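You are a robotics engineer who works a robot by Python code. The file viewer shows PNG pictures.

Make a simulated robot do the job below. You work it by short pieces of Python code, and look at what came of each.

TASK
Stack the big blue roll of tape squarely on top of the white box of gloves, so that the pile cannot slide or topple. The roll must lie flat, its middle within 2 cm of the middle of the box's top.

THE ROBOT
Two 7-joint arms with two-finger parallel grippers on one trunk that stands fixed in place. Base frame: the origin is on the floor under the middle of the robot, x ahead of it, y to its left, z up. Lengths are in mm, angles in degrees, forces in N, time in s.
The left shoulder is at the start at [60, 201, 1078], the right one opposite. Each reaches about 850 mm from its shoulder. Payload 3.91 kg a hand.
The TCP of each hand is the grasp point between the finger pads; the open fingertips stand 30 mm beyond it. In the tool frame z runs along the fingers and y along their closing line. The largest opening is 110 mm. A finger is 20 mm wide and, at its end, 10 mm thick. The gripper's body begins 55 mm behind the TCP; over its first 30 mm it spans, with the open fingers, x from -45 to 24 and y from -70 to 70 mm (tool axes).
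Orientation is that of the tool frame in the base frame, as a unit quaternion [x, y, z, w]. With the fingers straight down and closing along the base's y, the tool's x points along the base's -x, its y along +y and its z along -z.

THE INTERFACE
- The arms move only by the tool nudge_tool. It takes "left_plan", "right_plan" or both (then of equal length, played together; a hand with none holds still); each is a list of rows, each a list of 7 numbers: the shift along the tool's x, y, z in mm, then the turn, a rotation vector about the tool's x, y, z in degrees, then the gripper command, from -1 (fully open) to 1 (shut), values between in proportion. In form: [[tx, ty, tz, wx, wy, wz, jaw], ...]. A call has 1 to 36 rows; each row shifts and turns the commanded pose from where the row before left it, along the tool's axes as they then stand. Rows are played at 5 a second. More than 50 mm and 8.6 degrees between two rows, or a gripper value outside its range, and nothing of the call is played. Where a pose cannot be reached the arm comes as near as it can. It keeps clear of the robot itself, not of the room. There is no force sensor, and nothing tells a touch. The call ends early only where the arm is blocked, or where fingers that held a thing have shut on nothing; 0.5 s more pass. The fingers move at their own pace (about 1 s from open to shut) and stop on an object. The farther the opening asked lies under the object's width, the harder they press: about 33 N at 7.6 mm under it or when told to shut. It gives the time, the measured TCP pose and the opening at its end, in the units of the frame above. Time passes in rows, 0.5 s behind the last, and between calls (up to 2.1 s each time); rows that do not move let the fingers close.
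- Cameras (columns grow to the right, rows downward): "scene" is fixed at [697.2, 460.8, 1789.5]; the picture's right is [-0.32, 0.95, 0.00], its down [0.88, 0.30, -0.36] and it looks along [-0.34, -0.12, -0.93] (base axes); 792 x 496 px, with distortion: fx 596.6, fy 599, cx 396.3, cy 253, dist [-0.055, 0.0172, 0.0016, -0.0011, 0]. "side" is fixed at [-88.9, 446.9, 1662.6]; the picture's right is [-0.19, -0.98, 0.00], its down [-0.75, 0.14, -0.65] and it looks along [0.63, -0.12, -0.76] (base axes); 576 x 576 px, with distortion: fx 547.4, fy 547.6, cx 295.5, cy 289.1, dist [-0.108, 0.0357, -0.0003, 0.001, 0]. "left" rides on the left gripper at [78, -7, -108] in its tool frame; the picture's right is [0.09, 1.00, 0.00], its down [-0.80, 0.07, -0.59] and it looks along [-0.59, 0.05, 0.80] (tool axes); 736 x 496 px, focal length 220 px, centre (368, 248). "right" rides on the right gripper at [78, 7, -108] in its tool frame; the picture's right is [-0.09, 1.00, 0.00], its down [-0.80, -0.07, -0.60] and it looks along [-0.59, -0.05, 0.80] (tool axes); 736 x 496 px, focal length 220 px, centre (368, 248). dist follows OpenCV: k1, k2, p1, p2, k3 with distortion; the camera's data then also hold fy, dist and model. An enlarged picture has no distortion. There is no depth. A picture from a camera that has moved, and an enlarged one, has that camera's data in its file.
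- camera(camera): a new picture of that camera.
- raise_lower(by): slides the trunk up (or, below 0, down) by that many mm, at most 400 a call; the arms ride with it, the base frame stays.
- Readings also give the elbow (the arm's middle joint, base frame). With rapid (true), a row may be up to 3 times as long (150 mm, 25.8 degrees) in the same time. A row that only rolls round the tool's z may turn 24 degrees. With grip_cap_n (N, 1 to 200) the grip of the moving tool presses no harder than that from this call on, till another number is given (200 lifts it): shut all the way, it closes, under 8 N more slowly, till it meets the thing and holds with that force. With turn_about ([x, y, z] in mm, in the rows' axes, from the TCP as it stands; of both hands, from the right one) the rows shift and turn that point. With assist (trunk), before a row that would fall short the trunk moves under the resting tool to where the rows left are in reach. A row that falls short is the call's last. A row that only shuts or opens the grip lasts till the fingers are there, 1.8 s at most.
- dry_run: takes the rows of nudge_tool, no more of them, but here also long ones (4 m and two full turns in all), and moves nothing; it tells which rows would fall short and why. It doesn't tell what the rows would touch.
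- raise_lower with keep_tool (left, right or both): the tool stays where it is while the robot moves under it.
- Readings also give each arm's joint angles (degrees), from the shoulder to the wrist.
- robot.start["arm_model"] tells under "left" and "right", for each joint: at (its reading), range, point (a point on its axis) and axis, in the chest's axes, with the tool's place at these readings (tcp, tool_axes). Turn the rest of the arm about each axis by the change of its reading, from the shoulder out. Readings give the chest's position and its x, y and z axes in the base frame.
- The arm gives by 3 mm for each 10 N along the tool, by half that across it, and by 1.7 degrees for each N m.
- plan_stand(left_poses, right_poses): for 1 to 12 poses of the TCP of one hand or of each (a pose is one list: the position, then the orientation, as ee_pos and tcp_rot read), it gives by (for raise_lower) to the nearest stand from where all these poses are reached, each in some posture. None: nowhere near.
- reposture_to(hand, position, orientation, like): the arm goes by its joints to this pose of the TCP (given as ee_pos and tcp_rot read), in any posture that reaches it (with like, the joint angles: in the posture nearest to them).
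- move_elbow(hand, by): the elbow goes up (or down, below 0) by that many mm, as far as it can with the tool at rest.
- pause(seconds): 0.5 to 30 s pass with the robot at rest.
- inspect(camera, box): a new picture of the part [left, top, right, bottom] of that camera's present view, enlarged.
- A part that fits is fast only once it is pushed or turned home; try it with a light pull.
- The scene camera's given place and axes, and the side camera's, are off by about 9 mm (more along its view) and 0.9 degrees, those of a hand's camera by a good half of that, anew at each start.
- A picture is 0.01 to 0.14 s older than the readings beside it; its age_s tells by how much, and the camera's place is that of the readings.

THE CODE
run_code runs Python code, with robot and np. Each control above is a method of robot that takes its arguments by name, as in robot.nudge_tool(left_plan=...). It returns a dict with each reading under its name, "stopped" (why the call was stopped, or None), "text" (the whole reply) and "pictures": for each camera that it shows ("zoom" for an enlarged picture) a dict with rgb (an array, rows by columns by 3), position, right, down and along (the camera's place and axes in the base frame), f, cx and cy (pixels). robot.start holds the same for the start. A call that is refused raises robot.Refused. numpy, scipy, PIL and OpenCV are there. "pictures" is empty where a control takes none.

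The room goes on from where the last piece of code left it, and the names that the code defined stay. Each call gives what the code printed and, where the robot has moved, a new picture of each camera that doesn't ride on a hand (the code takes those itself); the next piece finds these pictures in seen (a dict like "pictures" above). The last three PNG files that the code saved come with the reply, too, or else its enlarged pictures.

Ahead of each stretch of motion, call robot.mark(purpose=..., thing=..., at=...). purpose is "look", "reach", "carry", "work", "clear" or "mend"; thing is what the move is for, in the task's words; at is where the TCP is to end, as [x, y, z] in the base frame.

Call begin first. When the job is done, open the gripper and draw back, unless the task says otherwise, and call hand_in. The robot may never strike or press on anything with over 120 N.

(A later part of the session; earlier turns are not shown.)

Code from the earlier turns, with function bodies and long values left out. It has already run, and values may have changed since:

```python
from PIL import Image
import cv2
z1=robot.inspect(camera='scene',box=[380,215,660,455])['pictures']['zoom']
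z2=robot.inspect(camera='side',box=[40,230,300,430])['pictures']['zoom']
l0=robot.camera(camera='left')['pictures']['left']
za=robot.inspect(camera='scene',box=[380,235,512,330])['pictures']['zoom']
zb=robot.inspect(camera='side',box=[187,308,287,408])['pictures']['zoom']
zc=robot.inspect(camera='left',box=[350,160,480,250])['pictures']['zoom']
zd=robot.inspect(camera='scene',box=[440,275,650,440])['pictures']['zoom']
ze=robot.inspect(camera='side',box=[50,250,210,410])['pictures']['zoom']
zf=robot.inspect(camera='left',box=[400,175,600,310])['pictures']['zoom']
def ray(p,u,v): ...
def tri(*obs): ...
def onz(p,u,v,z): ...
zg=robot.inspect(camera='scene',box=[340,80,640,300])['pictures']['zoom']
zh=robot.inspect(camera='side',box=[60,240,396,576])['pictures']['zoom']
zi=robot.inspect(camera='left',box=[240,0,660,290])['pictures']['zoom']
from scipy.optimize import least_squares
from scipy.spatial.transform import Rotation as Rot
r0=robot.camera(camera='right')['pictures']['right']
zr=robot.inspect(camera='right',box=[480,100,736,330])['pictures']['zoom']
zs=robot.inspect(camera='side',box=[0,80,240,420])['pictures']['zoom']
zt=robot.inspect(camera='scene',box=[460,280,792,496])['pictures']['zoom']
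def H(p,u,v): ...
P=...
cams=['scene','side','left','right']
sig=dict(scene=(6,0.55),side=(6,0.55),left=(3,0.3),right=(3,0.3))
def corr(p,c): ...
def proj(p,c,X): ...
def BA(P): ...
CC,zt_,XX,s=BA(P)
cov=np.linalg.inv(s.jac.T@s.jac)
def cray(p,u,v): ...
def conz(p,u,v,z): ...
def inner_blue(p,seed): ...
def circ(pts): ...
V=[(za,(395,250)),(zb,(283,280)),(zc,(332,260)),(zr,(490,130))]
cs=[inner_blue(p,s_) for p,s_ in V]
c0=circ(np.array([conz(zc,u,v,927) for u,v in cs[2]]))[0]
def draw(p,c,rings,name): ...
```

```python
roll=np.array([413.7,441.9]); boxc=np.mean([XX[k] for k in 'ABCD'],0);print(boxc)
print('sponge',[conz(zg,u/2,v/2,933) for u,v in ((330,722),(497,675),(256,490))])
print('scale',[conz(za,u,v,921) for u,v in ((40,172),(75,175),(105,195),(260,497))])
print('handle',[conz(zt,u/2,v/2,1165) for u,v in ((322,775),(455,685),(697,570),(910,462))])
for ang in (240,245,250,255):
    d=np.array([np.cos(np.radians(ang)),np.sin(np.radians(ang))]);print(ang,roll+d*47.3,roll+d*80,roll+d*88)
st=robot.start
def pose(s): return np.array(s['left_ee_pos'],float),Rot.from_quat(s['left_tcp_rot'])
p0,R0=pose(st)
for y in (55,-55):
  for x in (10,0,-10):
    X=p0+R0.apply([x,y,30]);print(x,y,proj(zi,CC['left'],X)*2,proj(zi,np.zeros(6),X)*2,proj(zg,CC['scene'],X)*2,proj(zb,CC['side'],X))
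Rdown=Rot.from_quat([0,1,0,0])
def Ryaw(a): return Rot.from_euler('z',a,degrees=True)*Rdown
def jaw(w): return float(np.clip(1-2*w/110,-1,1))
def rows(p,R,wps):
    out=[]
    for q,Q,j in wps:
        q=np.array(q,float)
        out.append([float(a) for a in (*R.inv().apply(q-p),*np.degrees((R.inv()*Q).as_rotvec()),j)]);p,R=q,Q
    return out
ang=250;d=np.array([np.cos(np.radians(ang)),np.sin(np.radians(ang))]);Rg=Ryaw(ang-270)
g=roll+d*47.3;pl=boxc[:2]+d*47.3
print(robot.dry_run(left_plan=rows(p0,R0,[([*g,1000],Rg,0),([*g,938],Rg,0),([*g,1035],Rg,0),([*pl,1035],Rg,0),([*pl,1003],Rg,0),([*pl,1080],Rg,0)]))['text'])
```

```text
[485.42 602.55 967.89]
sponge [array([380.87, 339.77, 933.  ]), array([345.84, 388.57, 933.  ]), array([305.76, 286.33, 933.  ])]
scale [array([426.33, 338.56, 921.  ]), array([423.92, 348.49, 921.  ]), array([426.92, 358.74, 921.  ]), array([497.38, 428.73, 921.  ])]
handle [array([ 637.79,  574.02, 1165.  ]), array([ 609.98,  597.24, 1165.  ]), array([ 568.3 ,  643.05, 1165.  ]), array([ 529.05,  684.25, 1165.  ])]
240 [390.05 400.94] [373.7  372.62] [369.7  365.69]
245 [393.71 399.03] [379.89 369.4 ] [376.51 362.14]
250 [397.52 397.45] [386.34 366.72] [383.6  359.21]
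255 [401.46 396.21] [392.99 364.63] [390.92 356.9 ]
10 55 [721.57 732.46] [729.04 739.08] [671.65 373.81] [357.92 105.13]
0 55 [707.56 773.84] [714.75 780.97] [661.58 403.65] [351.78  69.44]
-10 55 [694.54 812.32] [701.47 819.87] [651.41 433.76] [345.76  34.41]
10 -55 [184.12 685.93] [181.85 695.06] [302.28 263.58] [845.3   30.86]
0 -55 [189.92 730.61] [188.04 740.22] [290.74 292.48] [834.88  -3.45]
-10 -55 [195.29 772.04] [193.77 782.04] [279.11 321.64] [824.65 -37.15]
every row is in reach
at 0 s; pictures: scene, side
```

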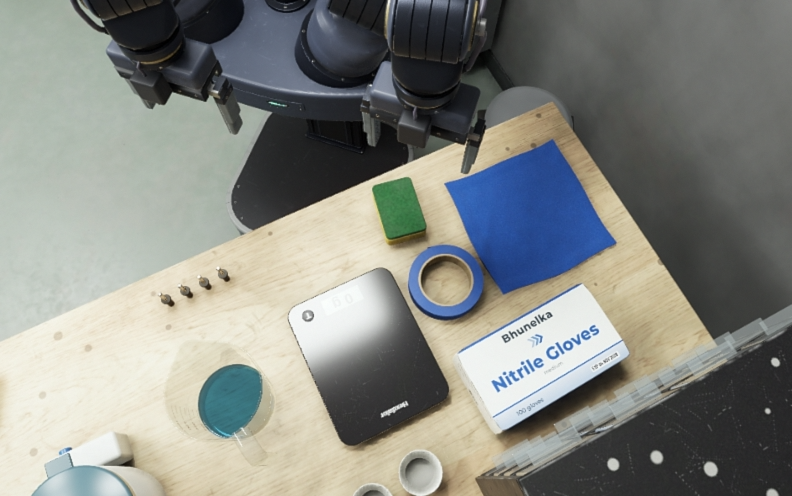

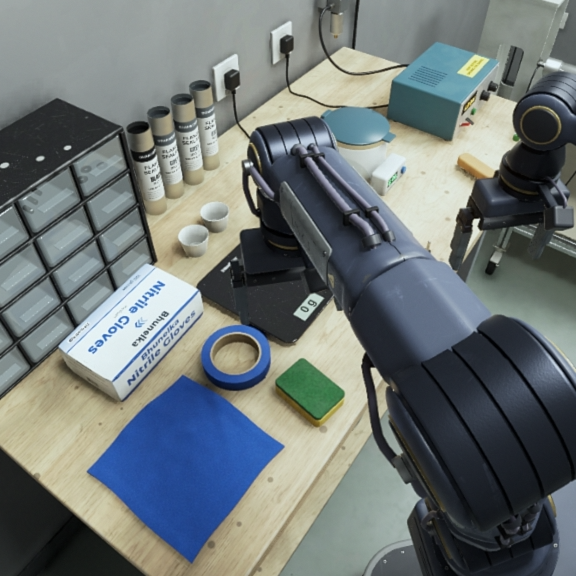

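```python
from scipy.spatial.transform import Slerp
from math import comb
def bez(ctrl,t):
    n=len(ctrl)-1;return sum(comb(n,i)*t**i*(1-t)**(n-i)*np.array(c,float) for i,c in enumerate(ctrl))
def path(ctrl,Ra,Rb,n,j):
    T=np.linspace(0,1,400);pts=np.array([bez(ctrl,t) for t in T]);L=np.r_[0,np.cumsum(np.linalg.norm(np.diff(pts,axis=0),axis=1))]
    sl=Slerp([0,1],Rot.concatenate([Ra,Rb]));out=[]
    for i in range(1,n+1):
        u=i/n;s=3*u*u-2*u**3
        out.append((bez(ctrl,np.interp(s*L[-1],L,T)),sl(min(s,1.0)),j))
    return out
ang=255;d=np.array([np.cos(np.radians(ang)),np.sin(np.radians(ang))]);Rg=Ryaw(ang-270)
g=roll+d*47.3
robot.mark(purpose='reach',thing='big blue roll of tape',at=[float(g[0]),float(g[1]),938.0])
s1=robot.nudge_tool(left_plan=rows(p0,R0,path([p0,[*g,1080],[*g,985]],R0,Rg,9,jaw(42))))
print(s1['text'])
l1=robot.camera(camera='left')['pictures']['left'];l1['cam']='left'
y1=robot.inspect(camera='left',box=[250,100,640,340])['pictures']['zoom'];y1['cam']='left'
y2=robot.inspect(camera='scene',box=[350,200,510,330])['pictures']['zoom'];y2['cam']='scene'
def sv(n,p,k=2):
    im=Image.fromarray(p['rgb']); im.resize((im.width*k,im.height*k),Image.LANCZOS).save(n+'.png')
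sv('l1',l1);sv('y1',y1);sv('y2',y2)
```

```text
time_s: 2.9
left_ee_pos: [399.8, 394.6, 985.6]
left_tcp_rot: [0.128, 0.992, 0.0, -0.001]
left_width: 42.6
left_joint angles: [12.0, 16.7, -12.9, 102.7, -18.1, 54.1, -28.9]
left_elbow: [155.9, 335.6, 1375.1]
right_ee_pos: [370.2, 73.2, 1146.4]
right_tcp_rot: [-0.001, 1.0, -0.001, -0.001]
right_width: 110.1
right_joint angles: [-66.4, 34.4, -27.4, 80.9, 0.2, 81.4, 41.3]
right_elbow: [138.8, -130.5, 1400.7]
left joints allow a turn about the tool's z of: [150.0, -250.0]
trunk travel left (down, up): [-522.0, 68.0]
chest position: [1.3, 1.7, 1077.4]
chest axes: [[1.0, 0.0, -0.0014], [0.0, 1.0, -0.0011], [0.0014, 0.0011, 1.0]]
at 3 s; pictures: scene, side, l1.png, y1.png, y2.png
```

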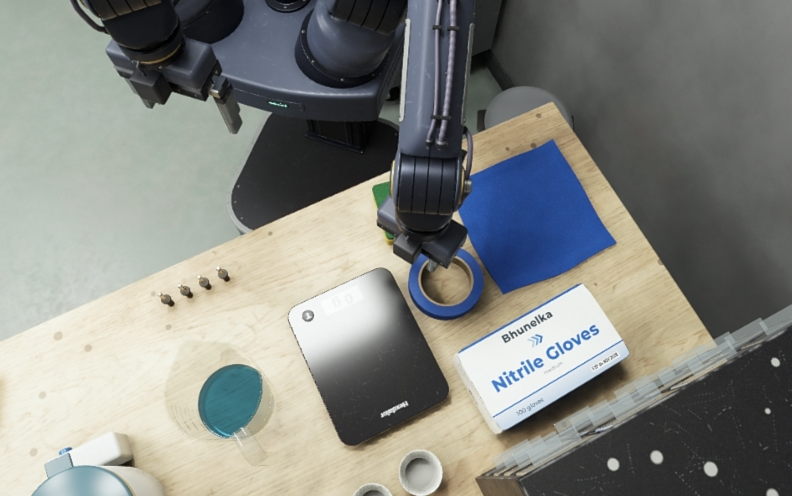

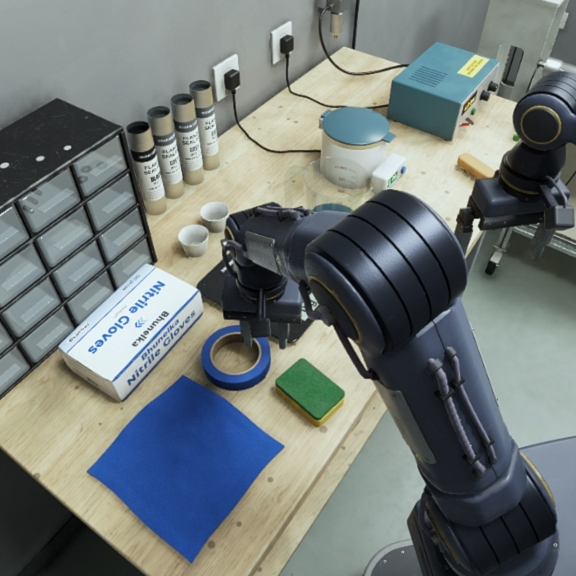

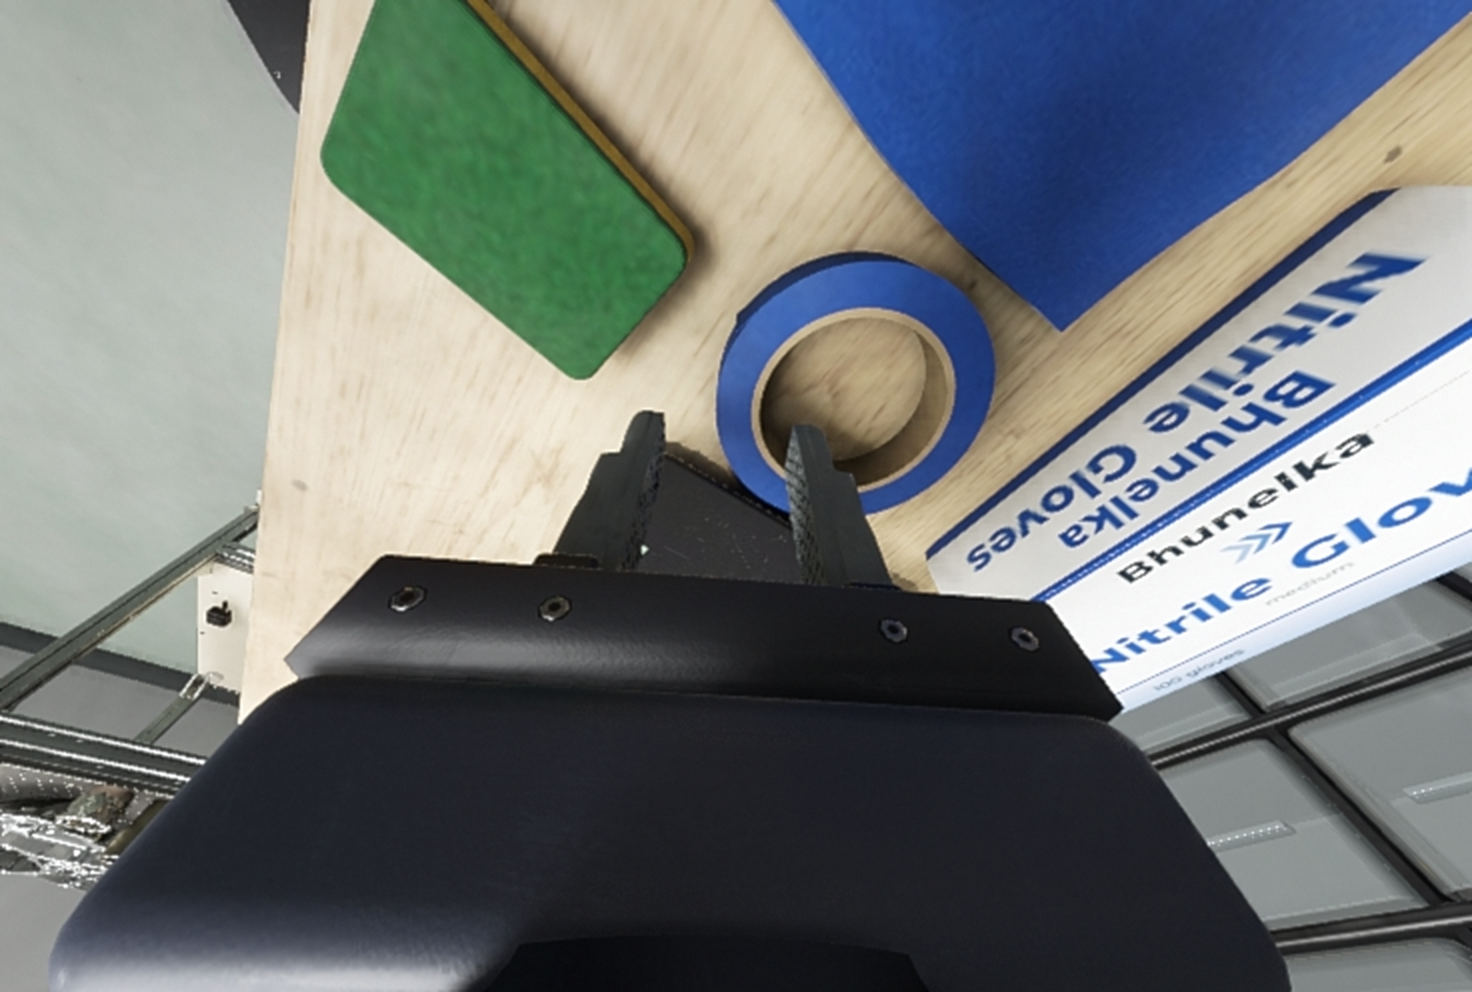

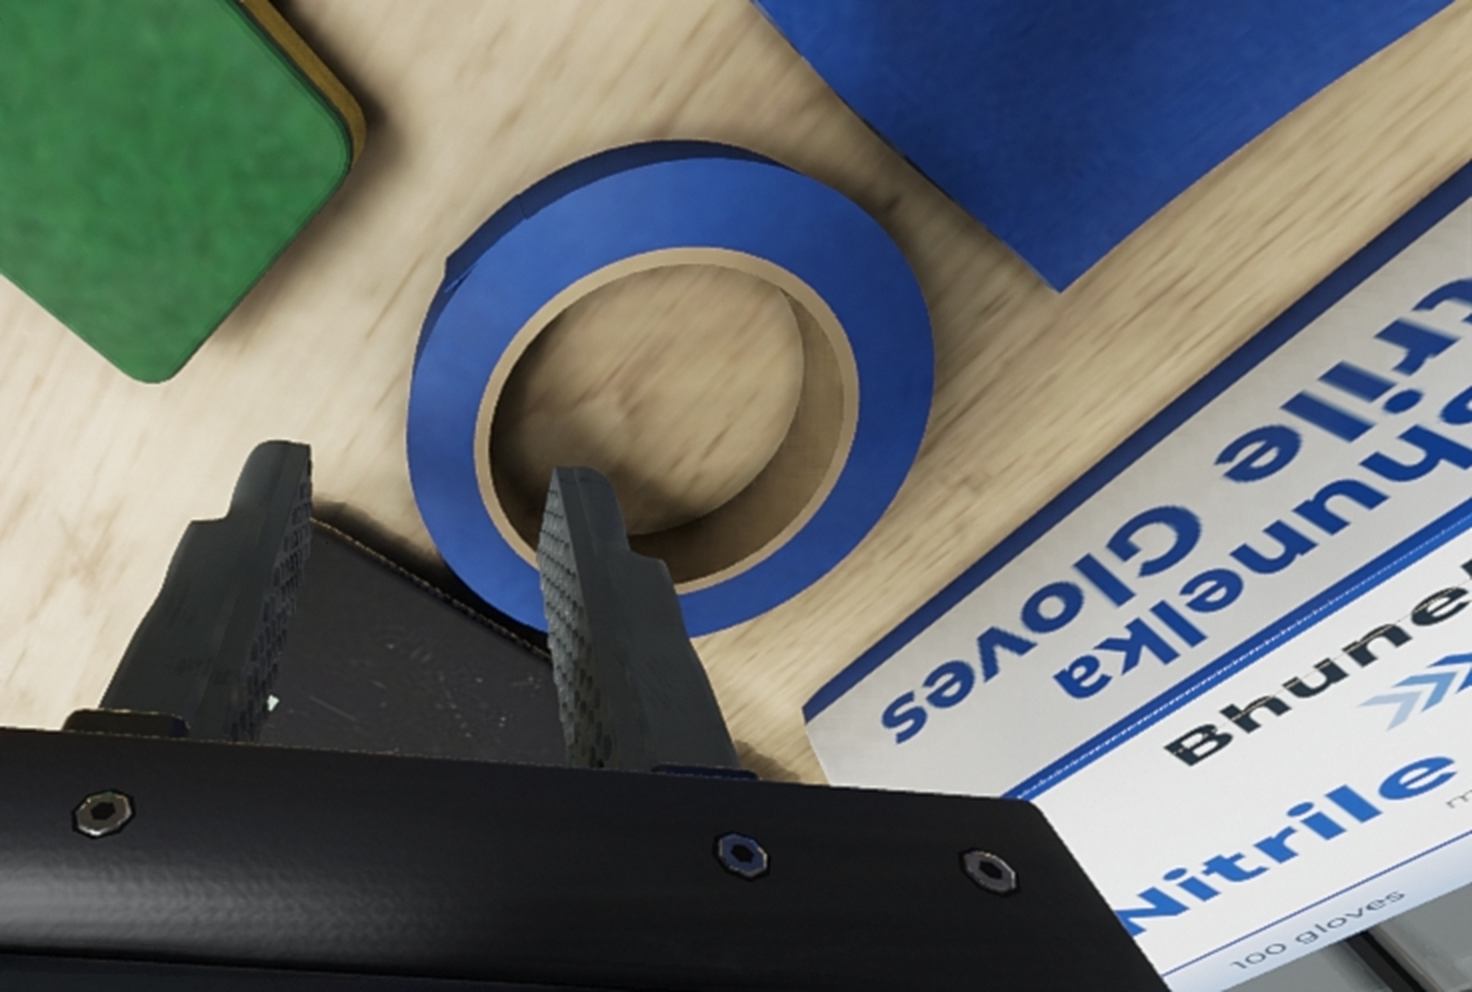

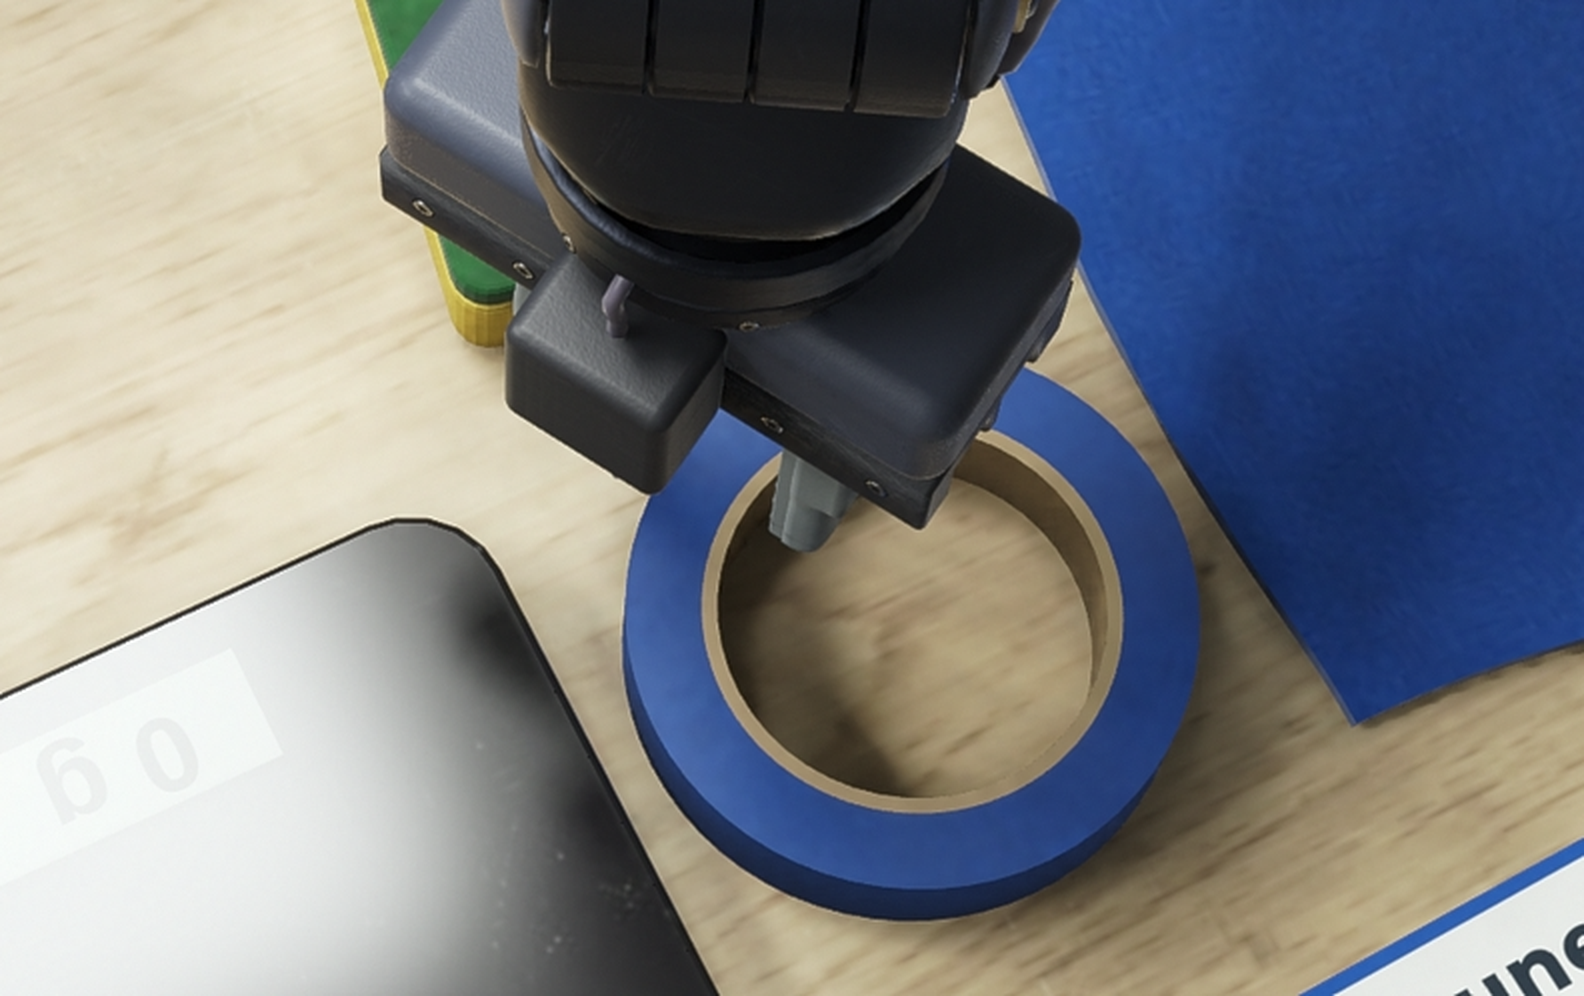

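```python
p1,R1=pose(s1)
P2={k:list(v) for k,v in P.items()}
P2['c1'].append(H(y1,1061,293));P2['k2'].append(H(l1,1394,154));P2['k7'].append(H(l1,300,486));P2['Ab'].append(H(y1,803,708))
# ring points (outer edge of the core)
def ring_pts(p,c,z,r=41.4,skip=lambda a:False):
    rgb=cv2.GaussianBlur(p['rgb'].astype(np.float32),(0,0),0.7);b=rgb[...,2]-rgb[...,0];out=[]
    from scipy.ndimage import map_coordinates
    for a in range(0,360,10):
        if skip(a): continue
        rr=np.linspace(r-8,r+8,161);X=np.c_[c[0]+rr*np.cos(np.radians(a)),c[1]+rr*np.sin(np.radians(a)),np.full(161,z)]
        uv=proj(p,CC[p['cam']],X);val=map_coordinates(b,[uv[:,1],uv[:,0]],order=1)
        if val[-1]<45 or val.min()>-15: continue
        th=(val[-1]+val.min())/2;i=np.where(val<th)[0][-1]
        if val[max(i-15,0)]>-10: continue
        out.append(uv[i])
    return np.array(out)
RP=[(p,ring_pts(p,roll,927)) for p in (za,zb,zc,zr,y1)]
for p,c in RP: print(len(c),circ(np.array([conz(p,u,v,927.5) for u,v in c])))
# hand-fixed points: (pic,u,v,pose,fn(h))
def scr(sx,k): return lambda h:[sx*h[0],[-h[1],-h[2],h[2],h[1]][k],h[3]]
def tip(sx,sy,w): return lambda h:[sx*h[4],sy*(w/2+h[6]),h[5]]
Q0,Q1=(p0,R0),(p1,R1)
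HP=[(H(l1,406,600),Q1,scr(1,0)),(H(y1,103,813),Q1,scr(1,1)),(H(y1,742,855),Q1,scr(1,2)),(H(y1,990,871),Q1,scr(1,3))]
HP+=[(H(y2,*uv),Q1,scr(-1,k)) for k,uv in enumerate([(422,207),(522,270),(771,424),(875,488)])]
HP+=[(H(zg,*uv),Q0,scr(-1,k)) for k,uv in enumerate([(279,167),(359,190),(555,250),(638,274)])]
HP+=[(H(zh,680,140),Q0,scr(1,3)),(H(zh,741,130),Q0,scr(1,2))]
HP+=[(H(y1,308,445),Q1,tip(1,-1,42.6)),(H(y1,555,467),Q1,tip(1,1,42.6)),(H(y1,538,540),Q1,tip(-1,1,42.6)),
(H(zi,158,690),Q0,tip(1,-1,110)),(H(zi,171,772),Q0,tip(-1,-1,110)),(H(zi,722,742),Q0,tip(1,1,110)),(H(zi,695,820),Q0,tip(-1,1,110)),
(H(y2,770,530),Q1,tip(-1,1,42.6)),(H(zg,653,422),Q0,tip(-1,1,110)),(H(zg,272,306),Q0,tip(-1,-1,110)),((zb,361,93),Q0,tip(1,1,110))]
names=list(P2)
x0=np.concatenate([np.concatenate([CC[c] for c in cams]),[903.,*roll,927,41.4],[22,55,30,-65,9.5,30,0]]+[XX[n] for n in names])
def res(x,show=False):
    r=[];C={c:x[6*i:6*i+6] for i,c in enumerate(cams)};h=x[29:36]
    for c in cams:
        s=sig[c];r+=list(C[c]/np.array([s[0],s[0],s[0]*1.5,s[1],s[1],s[1]]))
    r+=[(h[4]-9.5)/1,(h[5]-30)/0.7,h[6]/0.7]
    for i,n in enumerate(names):
        X=x[36+3*i:39+3*i]
        for p,u,v in P2[n]: r+=list(proj(p,C[p['cam']],X)-[u,v])
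        if n[0]=='k': r.append((X[2]-x[24])/0.3)
    for (p,u,v),(q,Q),fn in HP:
        e=proj(p,C[p['cam']],q+Q.apply(fn(h)))-[u,v];r+=list(e/(1.5 if p['cam']=='left' else p['f']/800))
        if show: print(p['cam'],e)
    for p,c in RP:
        o,R=corr(p,C[p['cam']]);D=np.c_[(c[:,0]-p['cx'])/p['f'],(c[:,1]-p['cy'])/p['f'],np.ones(len(c))]@R.T
        X=o+D*((x[27]-o[2])/D[:,2])[:,None];r+=list((np.linalg.norm(X[:,:2]-x[25:27],axis=1)-x[28])/1.0)
    return np.array(r)
s=least_squares(res,x0,loss='soft_l1',f_scale=2);x=s.x;res(x,True)
print(x[:24].reshape(4,6),x[24:29],x[29:36],np.sqrt(np.mean(s.fun**2)),np.sqrt(np.diag(np.linalg.inv(s.jac.T@s.jac)))[24:29])
CC={c:x[6*i:6*i+6] for i,c in enumerate(cams)};XX={n:x[36+3*i:39+3*i] for i,n in enumerate(names)}
for n in ('A','B','C','D','L1','L2','cabT'):print(n,XX[n])
```

```text
36 (array([413.11, 441.68]), np.float64(41.34), np.float64(0.03))
36 (array([413.93, 442.01]), np.float64(41.42), np.float64(0.05))
36 (array([413.76, 441.53]), np.float64(41.47), np.float64(0.04))
36 (array([413.73, 442.17]), np.float64(41.62), np.float64(0.08))
31 (array([412.97, 440.97]), np.float64(42.06), np.float64(0.06))
left [ 0.51 -0.94]
left [-0.24 -0.2 ]
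left [-0.08 -0.19]
left [0.74 0.02]
scene [ 0.66 -0.73]
scene [ 0.69 -1.46]
scene [-0.28 -2.45]
scene [-0.52 -2.61]
scene [0.05 0.37]
scene [-0.04  0.72]
scene [-0.04 -0.18]
scene [-0.71 -0.05]
side [-0.2  -0.88]
side [-0.16 -0.17]
left [ 1.79 -2.12]
left [ 0.18 -2.33]
left [1.11 0.84]
left [-0.    4.69]
left [-0.72  1.38]
left [-2.92  2.89]
left [-1.22 -1.23]
scene [ 1.79 -1.99]
scene [-0.02  1.63]
scene [-1.82  1.37]
side [-2.1   0.77]
[[-4.31  4.43 19.25 -0.45  0.36 -0.16]
 [-0.73 -4.04  3.23  0.03  0.36 -0.26]
 [ 4.02 -0.16  1.07 -0.03 -0.11 -0.41]
 [ 7.11 -4.66  4.49  0.13 -0.17 -0.13]] [903.12 411.47 442.85 927.9   40.83] [ 23.69  45.24  24.81 -66.47   8.59  29.68   0.87] 0.48925061057761277 [1.22 0.4  0.37 1.04 0.14]
A [519.66 489.21 966.87]
B [367.36 629.13 967.17]
C [444.51 713.72 967.6 ]
D [597.61 574.12 966.31]
L1 [429.47 699.71 967.92]
L2 [584.87 557.79 967.86]
cabT [ 662.14  565.2  1198.97]
at 3 s; pictures: none, as the robot has not moved
```

```python
roll=x[25:27].copy();ztab=x[24];boxc=np.mean([XX[k] for k in 'ABCD'],0)
g=roll+d*46.4
robot.mark(purpose='reach',thing='big blue roll of tape',at=[float(g[0]),float(g[1]),938.0])
w=path([p1,[*g,965],[*g,938]],R1,Rg,5,jaw(42))
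w+=[([*g,938],Rg,jaw(42)),([*g,938],Rg,1.0)]
rw=rows(p1,R1,w);rw[-1][:6]=[0]*6;rw[-2][:6]=[0]*6
s2=robot.nudge_tool(left_plan=rw)
print(s2['text'])
y3=robot.inspect(camera='left',box=[250,100,640,340])['pictures']['zoom'];y3['cam']='left'
y4=robot.inspect(camera='side',box=[180,290,320,430])['pictures']['zoom'];y4['cam']='side'
sv('y3',y3);sv('y4',y4)
```

```text
time_s: 5.2
left_ee_pos: [399.4, 398.2, 936.8]
left_tcp_rot: [0.133, 0.991, -0.001, 0.0]
left_width: 18.8
left_joint angles: [14.8, 21.9, -13.4, 105.1, -18.0, 45.6, -30.4]
left_elbow: [182.5, 338.9, 1361.0]
right_ee_pos: [370.3, 73.3, 1146.3]
right_tcp_rot: [-0.001, 1.0, -0.001, -0.001]
right_width: 110.1
right_joint angles: [-66.4, 34.4, -27.4, 80.9, 0.2, 81.4, 41.3]
right_elbow: [138.8, -130.5, 1400.7]
left joints allow a turn about the tool's z of: [160.0, -250.0]
trunk travel left (down, up): [-522.0, 68.0]
chest position: [1.4, 1.7, 1077.4]
chest axes: [[1.0, 0.0, -0.0015], [0.0, 1.0, -0.0011], [0.0015, 0.0011, 1.0]]
at 5 s; pictures: scene, side, y3.png, y4.png
```

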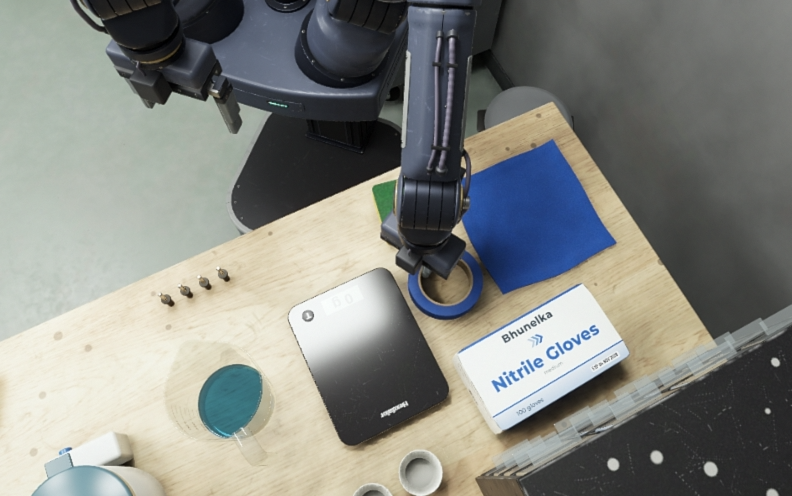

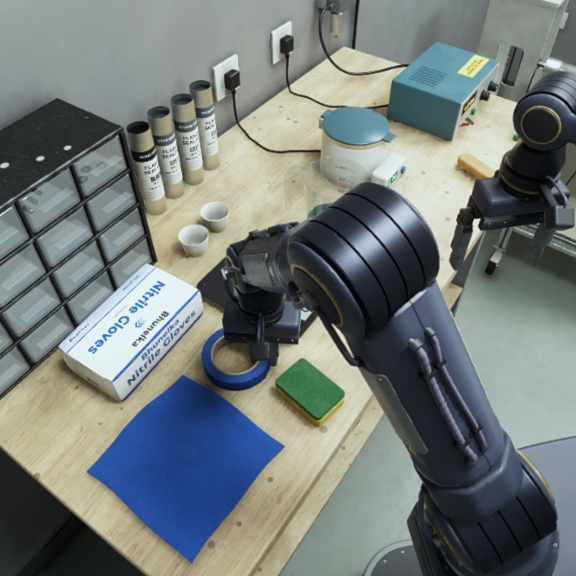

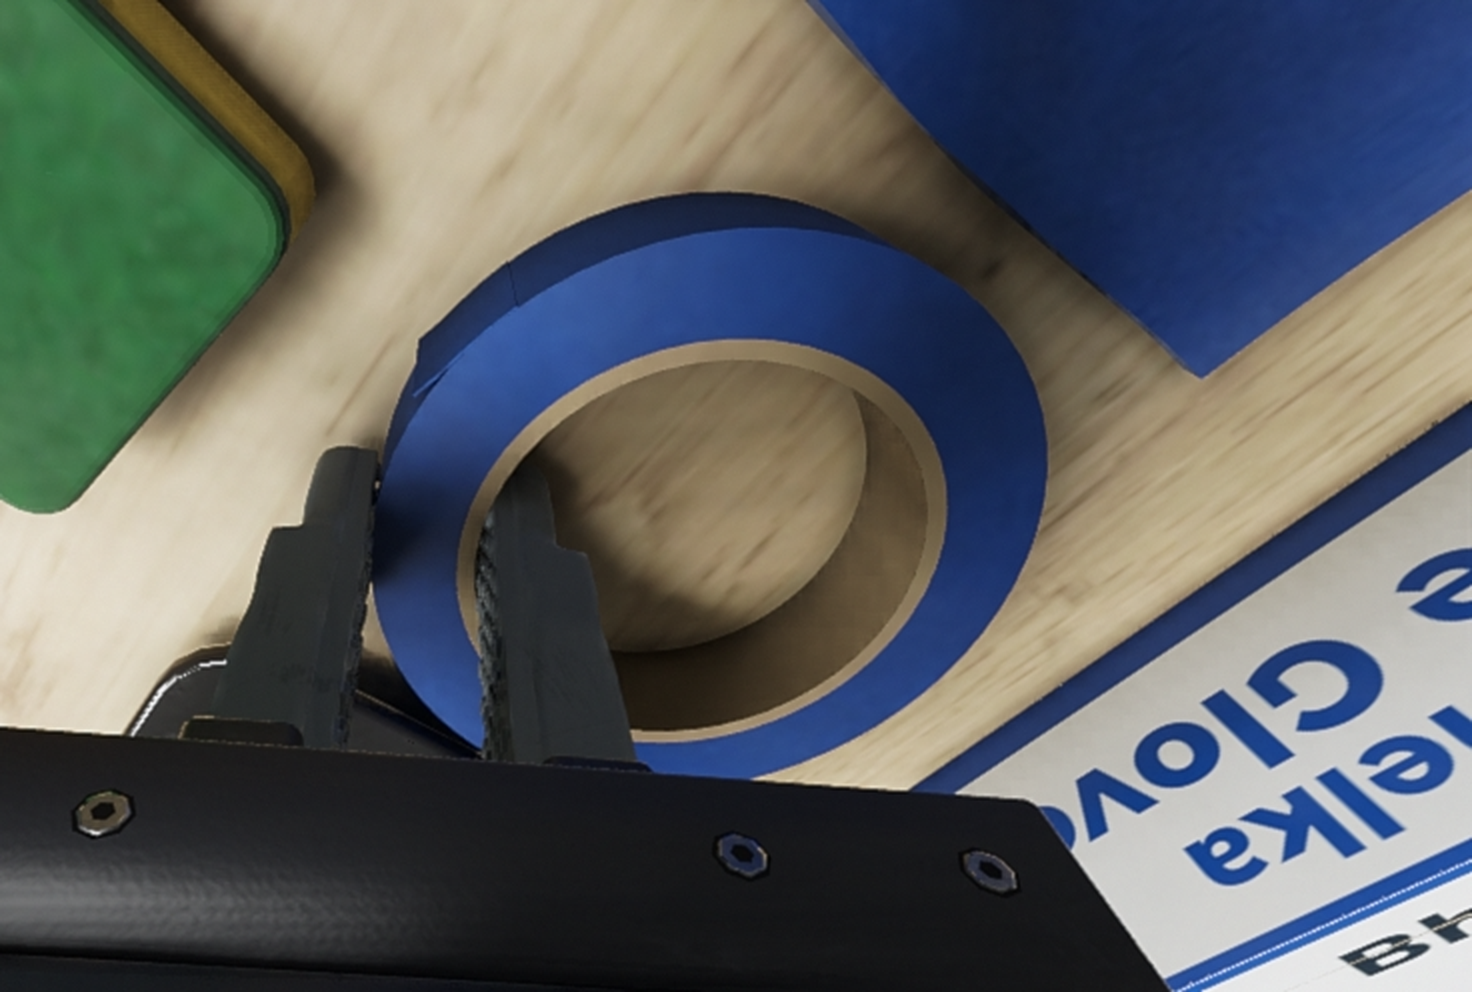

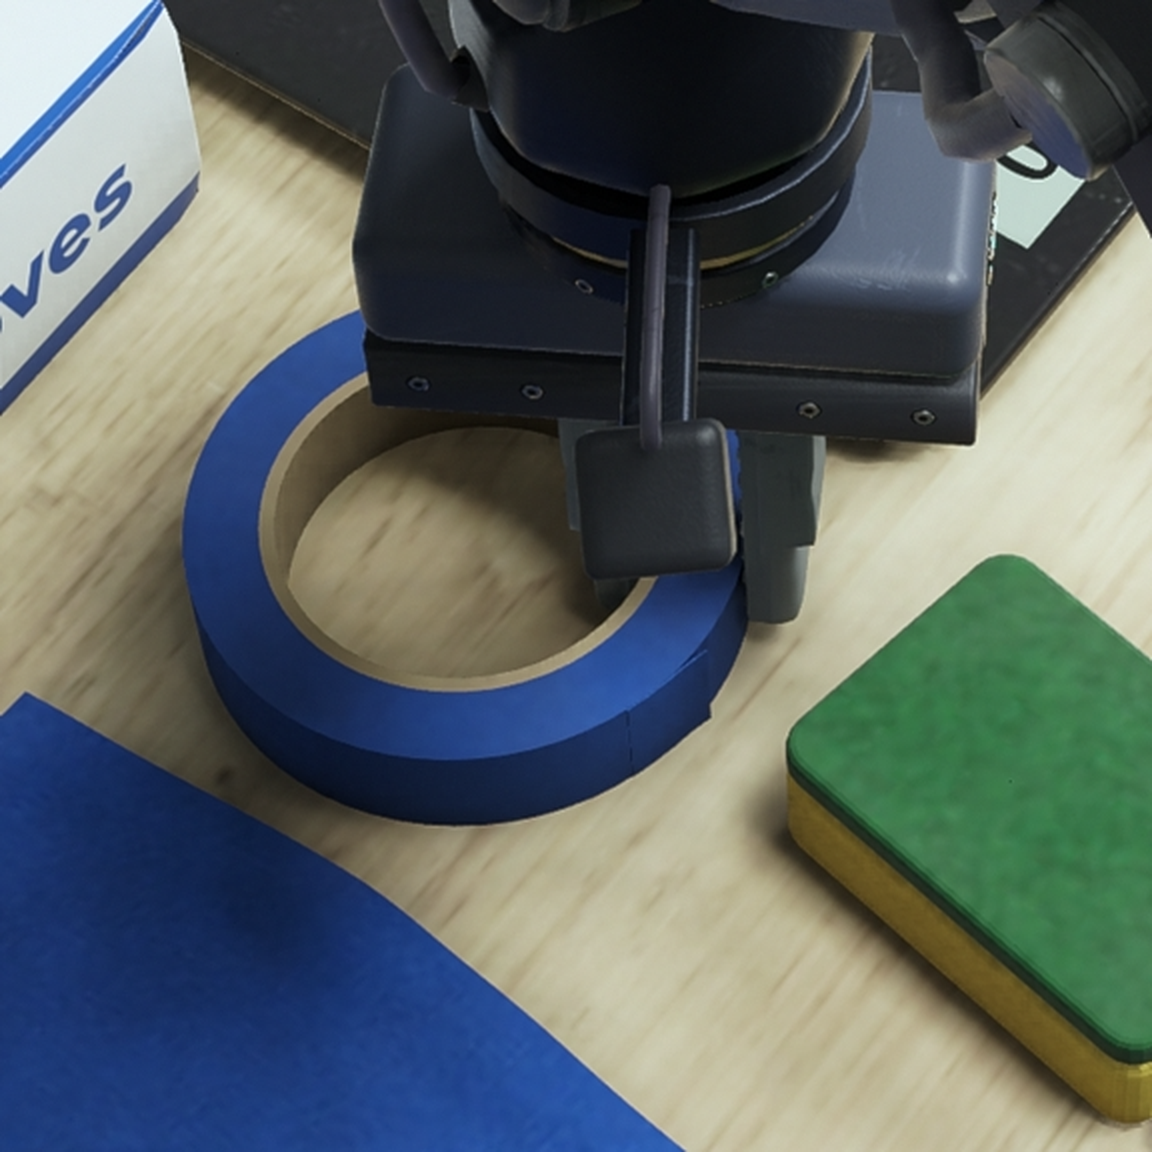

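```python
p2,R2=pose(s2)
c3=ring_pts(y3,roll,928,r=40.8);cg=circ(np.array([conz(y3,u,v,927.9) for u,v in c3]));print(cg,boxc)
off=np.array(cg[0])-p2[:2]
pl=boxc[:2]-off;zpl=p2[2]+(967.7-ztab);print(off,pl,zpl)
w=path([p2,[*p2[:2],1050],[*p2[:2],1060],[*pl,1075],[*pl,1022]],R2,Rg,16,1.0)
ok=True
for q,_,_ in w:
    gap=(XX['A'][:2]-(q[:2]+off))@np.array([0.677,0.736])-56
    print(q,round(gap),round(q[2]-zpl))
    if gap<15 and q[2]-zpl<18: ok=False
assert ok and np.linalg.norm(off+d*46.4)<5
robot.mark(purpose='carry',thing='big blue roll of tape',at=[float(pl[0]),float(pl[1]),float(zpl)])
s3=robot.nudge_tool(left_plan=rows(p2,R2,w))
print(s3['text'])
y5=robot.inspect(camera='left',box=[250,100,640,340])['pictures']['zoom'];y5['cam']='left'
y6=robot.inspect(camera='side',box=[50,250,210,410])['pictures']['zoom'];y6['cam']='side'
y7=robot.inspect(camera='scene',box=[440,275,650,440])['pictures']['zoom'];y7['cam']='scene'
sv('y5',y5);sv('y6',y6);sv('y7',y7)
```

```text
(array([411.02, 443.2 ]), np.float64(40.99), np.float64(0.08)) [482.29 601.55 966.99]
[11.62 45.  ] [470.67 556.54] 1001.3816404198672
[399.4  398.2  939.88] 51 -61
[399.41 398.21 948.59] 51 -53
[399.46 398.34 962.13] 51 -39
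[399.75 398.97 979.67] 51 -22
[ 400.81  401.34 1000.27] 48 -1
[ 404.    408.42 1022.01] 41 21
[ 410.89  423.74 1039.94] 25 39
[ 420.44  444.96 1050.36] 3 49
[ 430.76  467.87 1055.05] -21 54
[ 440.92  490.45 1055.96] -45 55
[ 450.4   511.51 1054.  ] -67 53
[ 458.71  529.97 1049.44] -86 48
[ 465.27  544.55 1042.31] -101 41
[ 469.3   553.5  1033.13] -110 32
[ 470.57  556.34 1025.07] -113 24
[ 470.67  556.54 1022.  ] -113 21
time_s: 8.8
left_ee_pos: [471.3, 555.5, 1022.6]
left_tcp_rot: [0.131, 0.991, 0.002, 0.001]
left_width: 18.6
left_joint angles: [27.1, 33.3, -13.2, 60.9, -8.9, 74.0, -51.1]
left_elbow: [224.2, 380.7, 1314.0]
right_ee_pos: [370.3, 73.3, 1146.4]
right_tcp_rot: [-0.001, 1.0, -0.001, -0.001]
right_width: 110.1
right_joint angles: [-66.4, 34.3, -27.4, 81.0, 0.1, 81.3, 41.3]
right_elbow: [136.9, -132.8, 1400.2]
left joints allow a turn about the tool's z of: [130.0, -250.0]
trunk travel left (down, up): [-522.0, 68.0]
chest position: [1.3, 2.6, 1077.5]
chest axes: [[1.0, 0.0, -0.0018], [0.0, 1.0, -0.0016], [0.0018, 0.0016, 1.0]]
at 9 s; pictures: scene, side, y5.png, y6.png, y7.png
```

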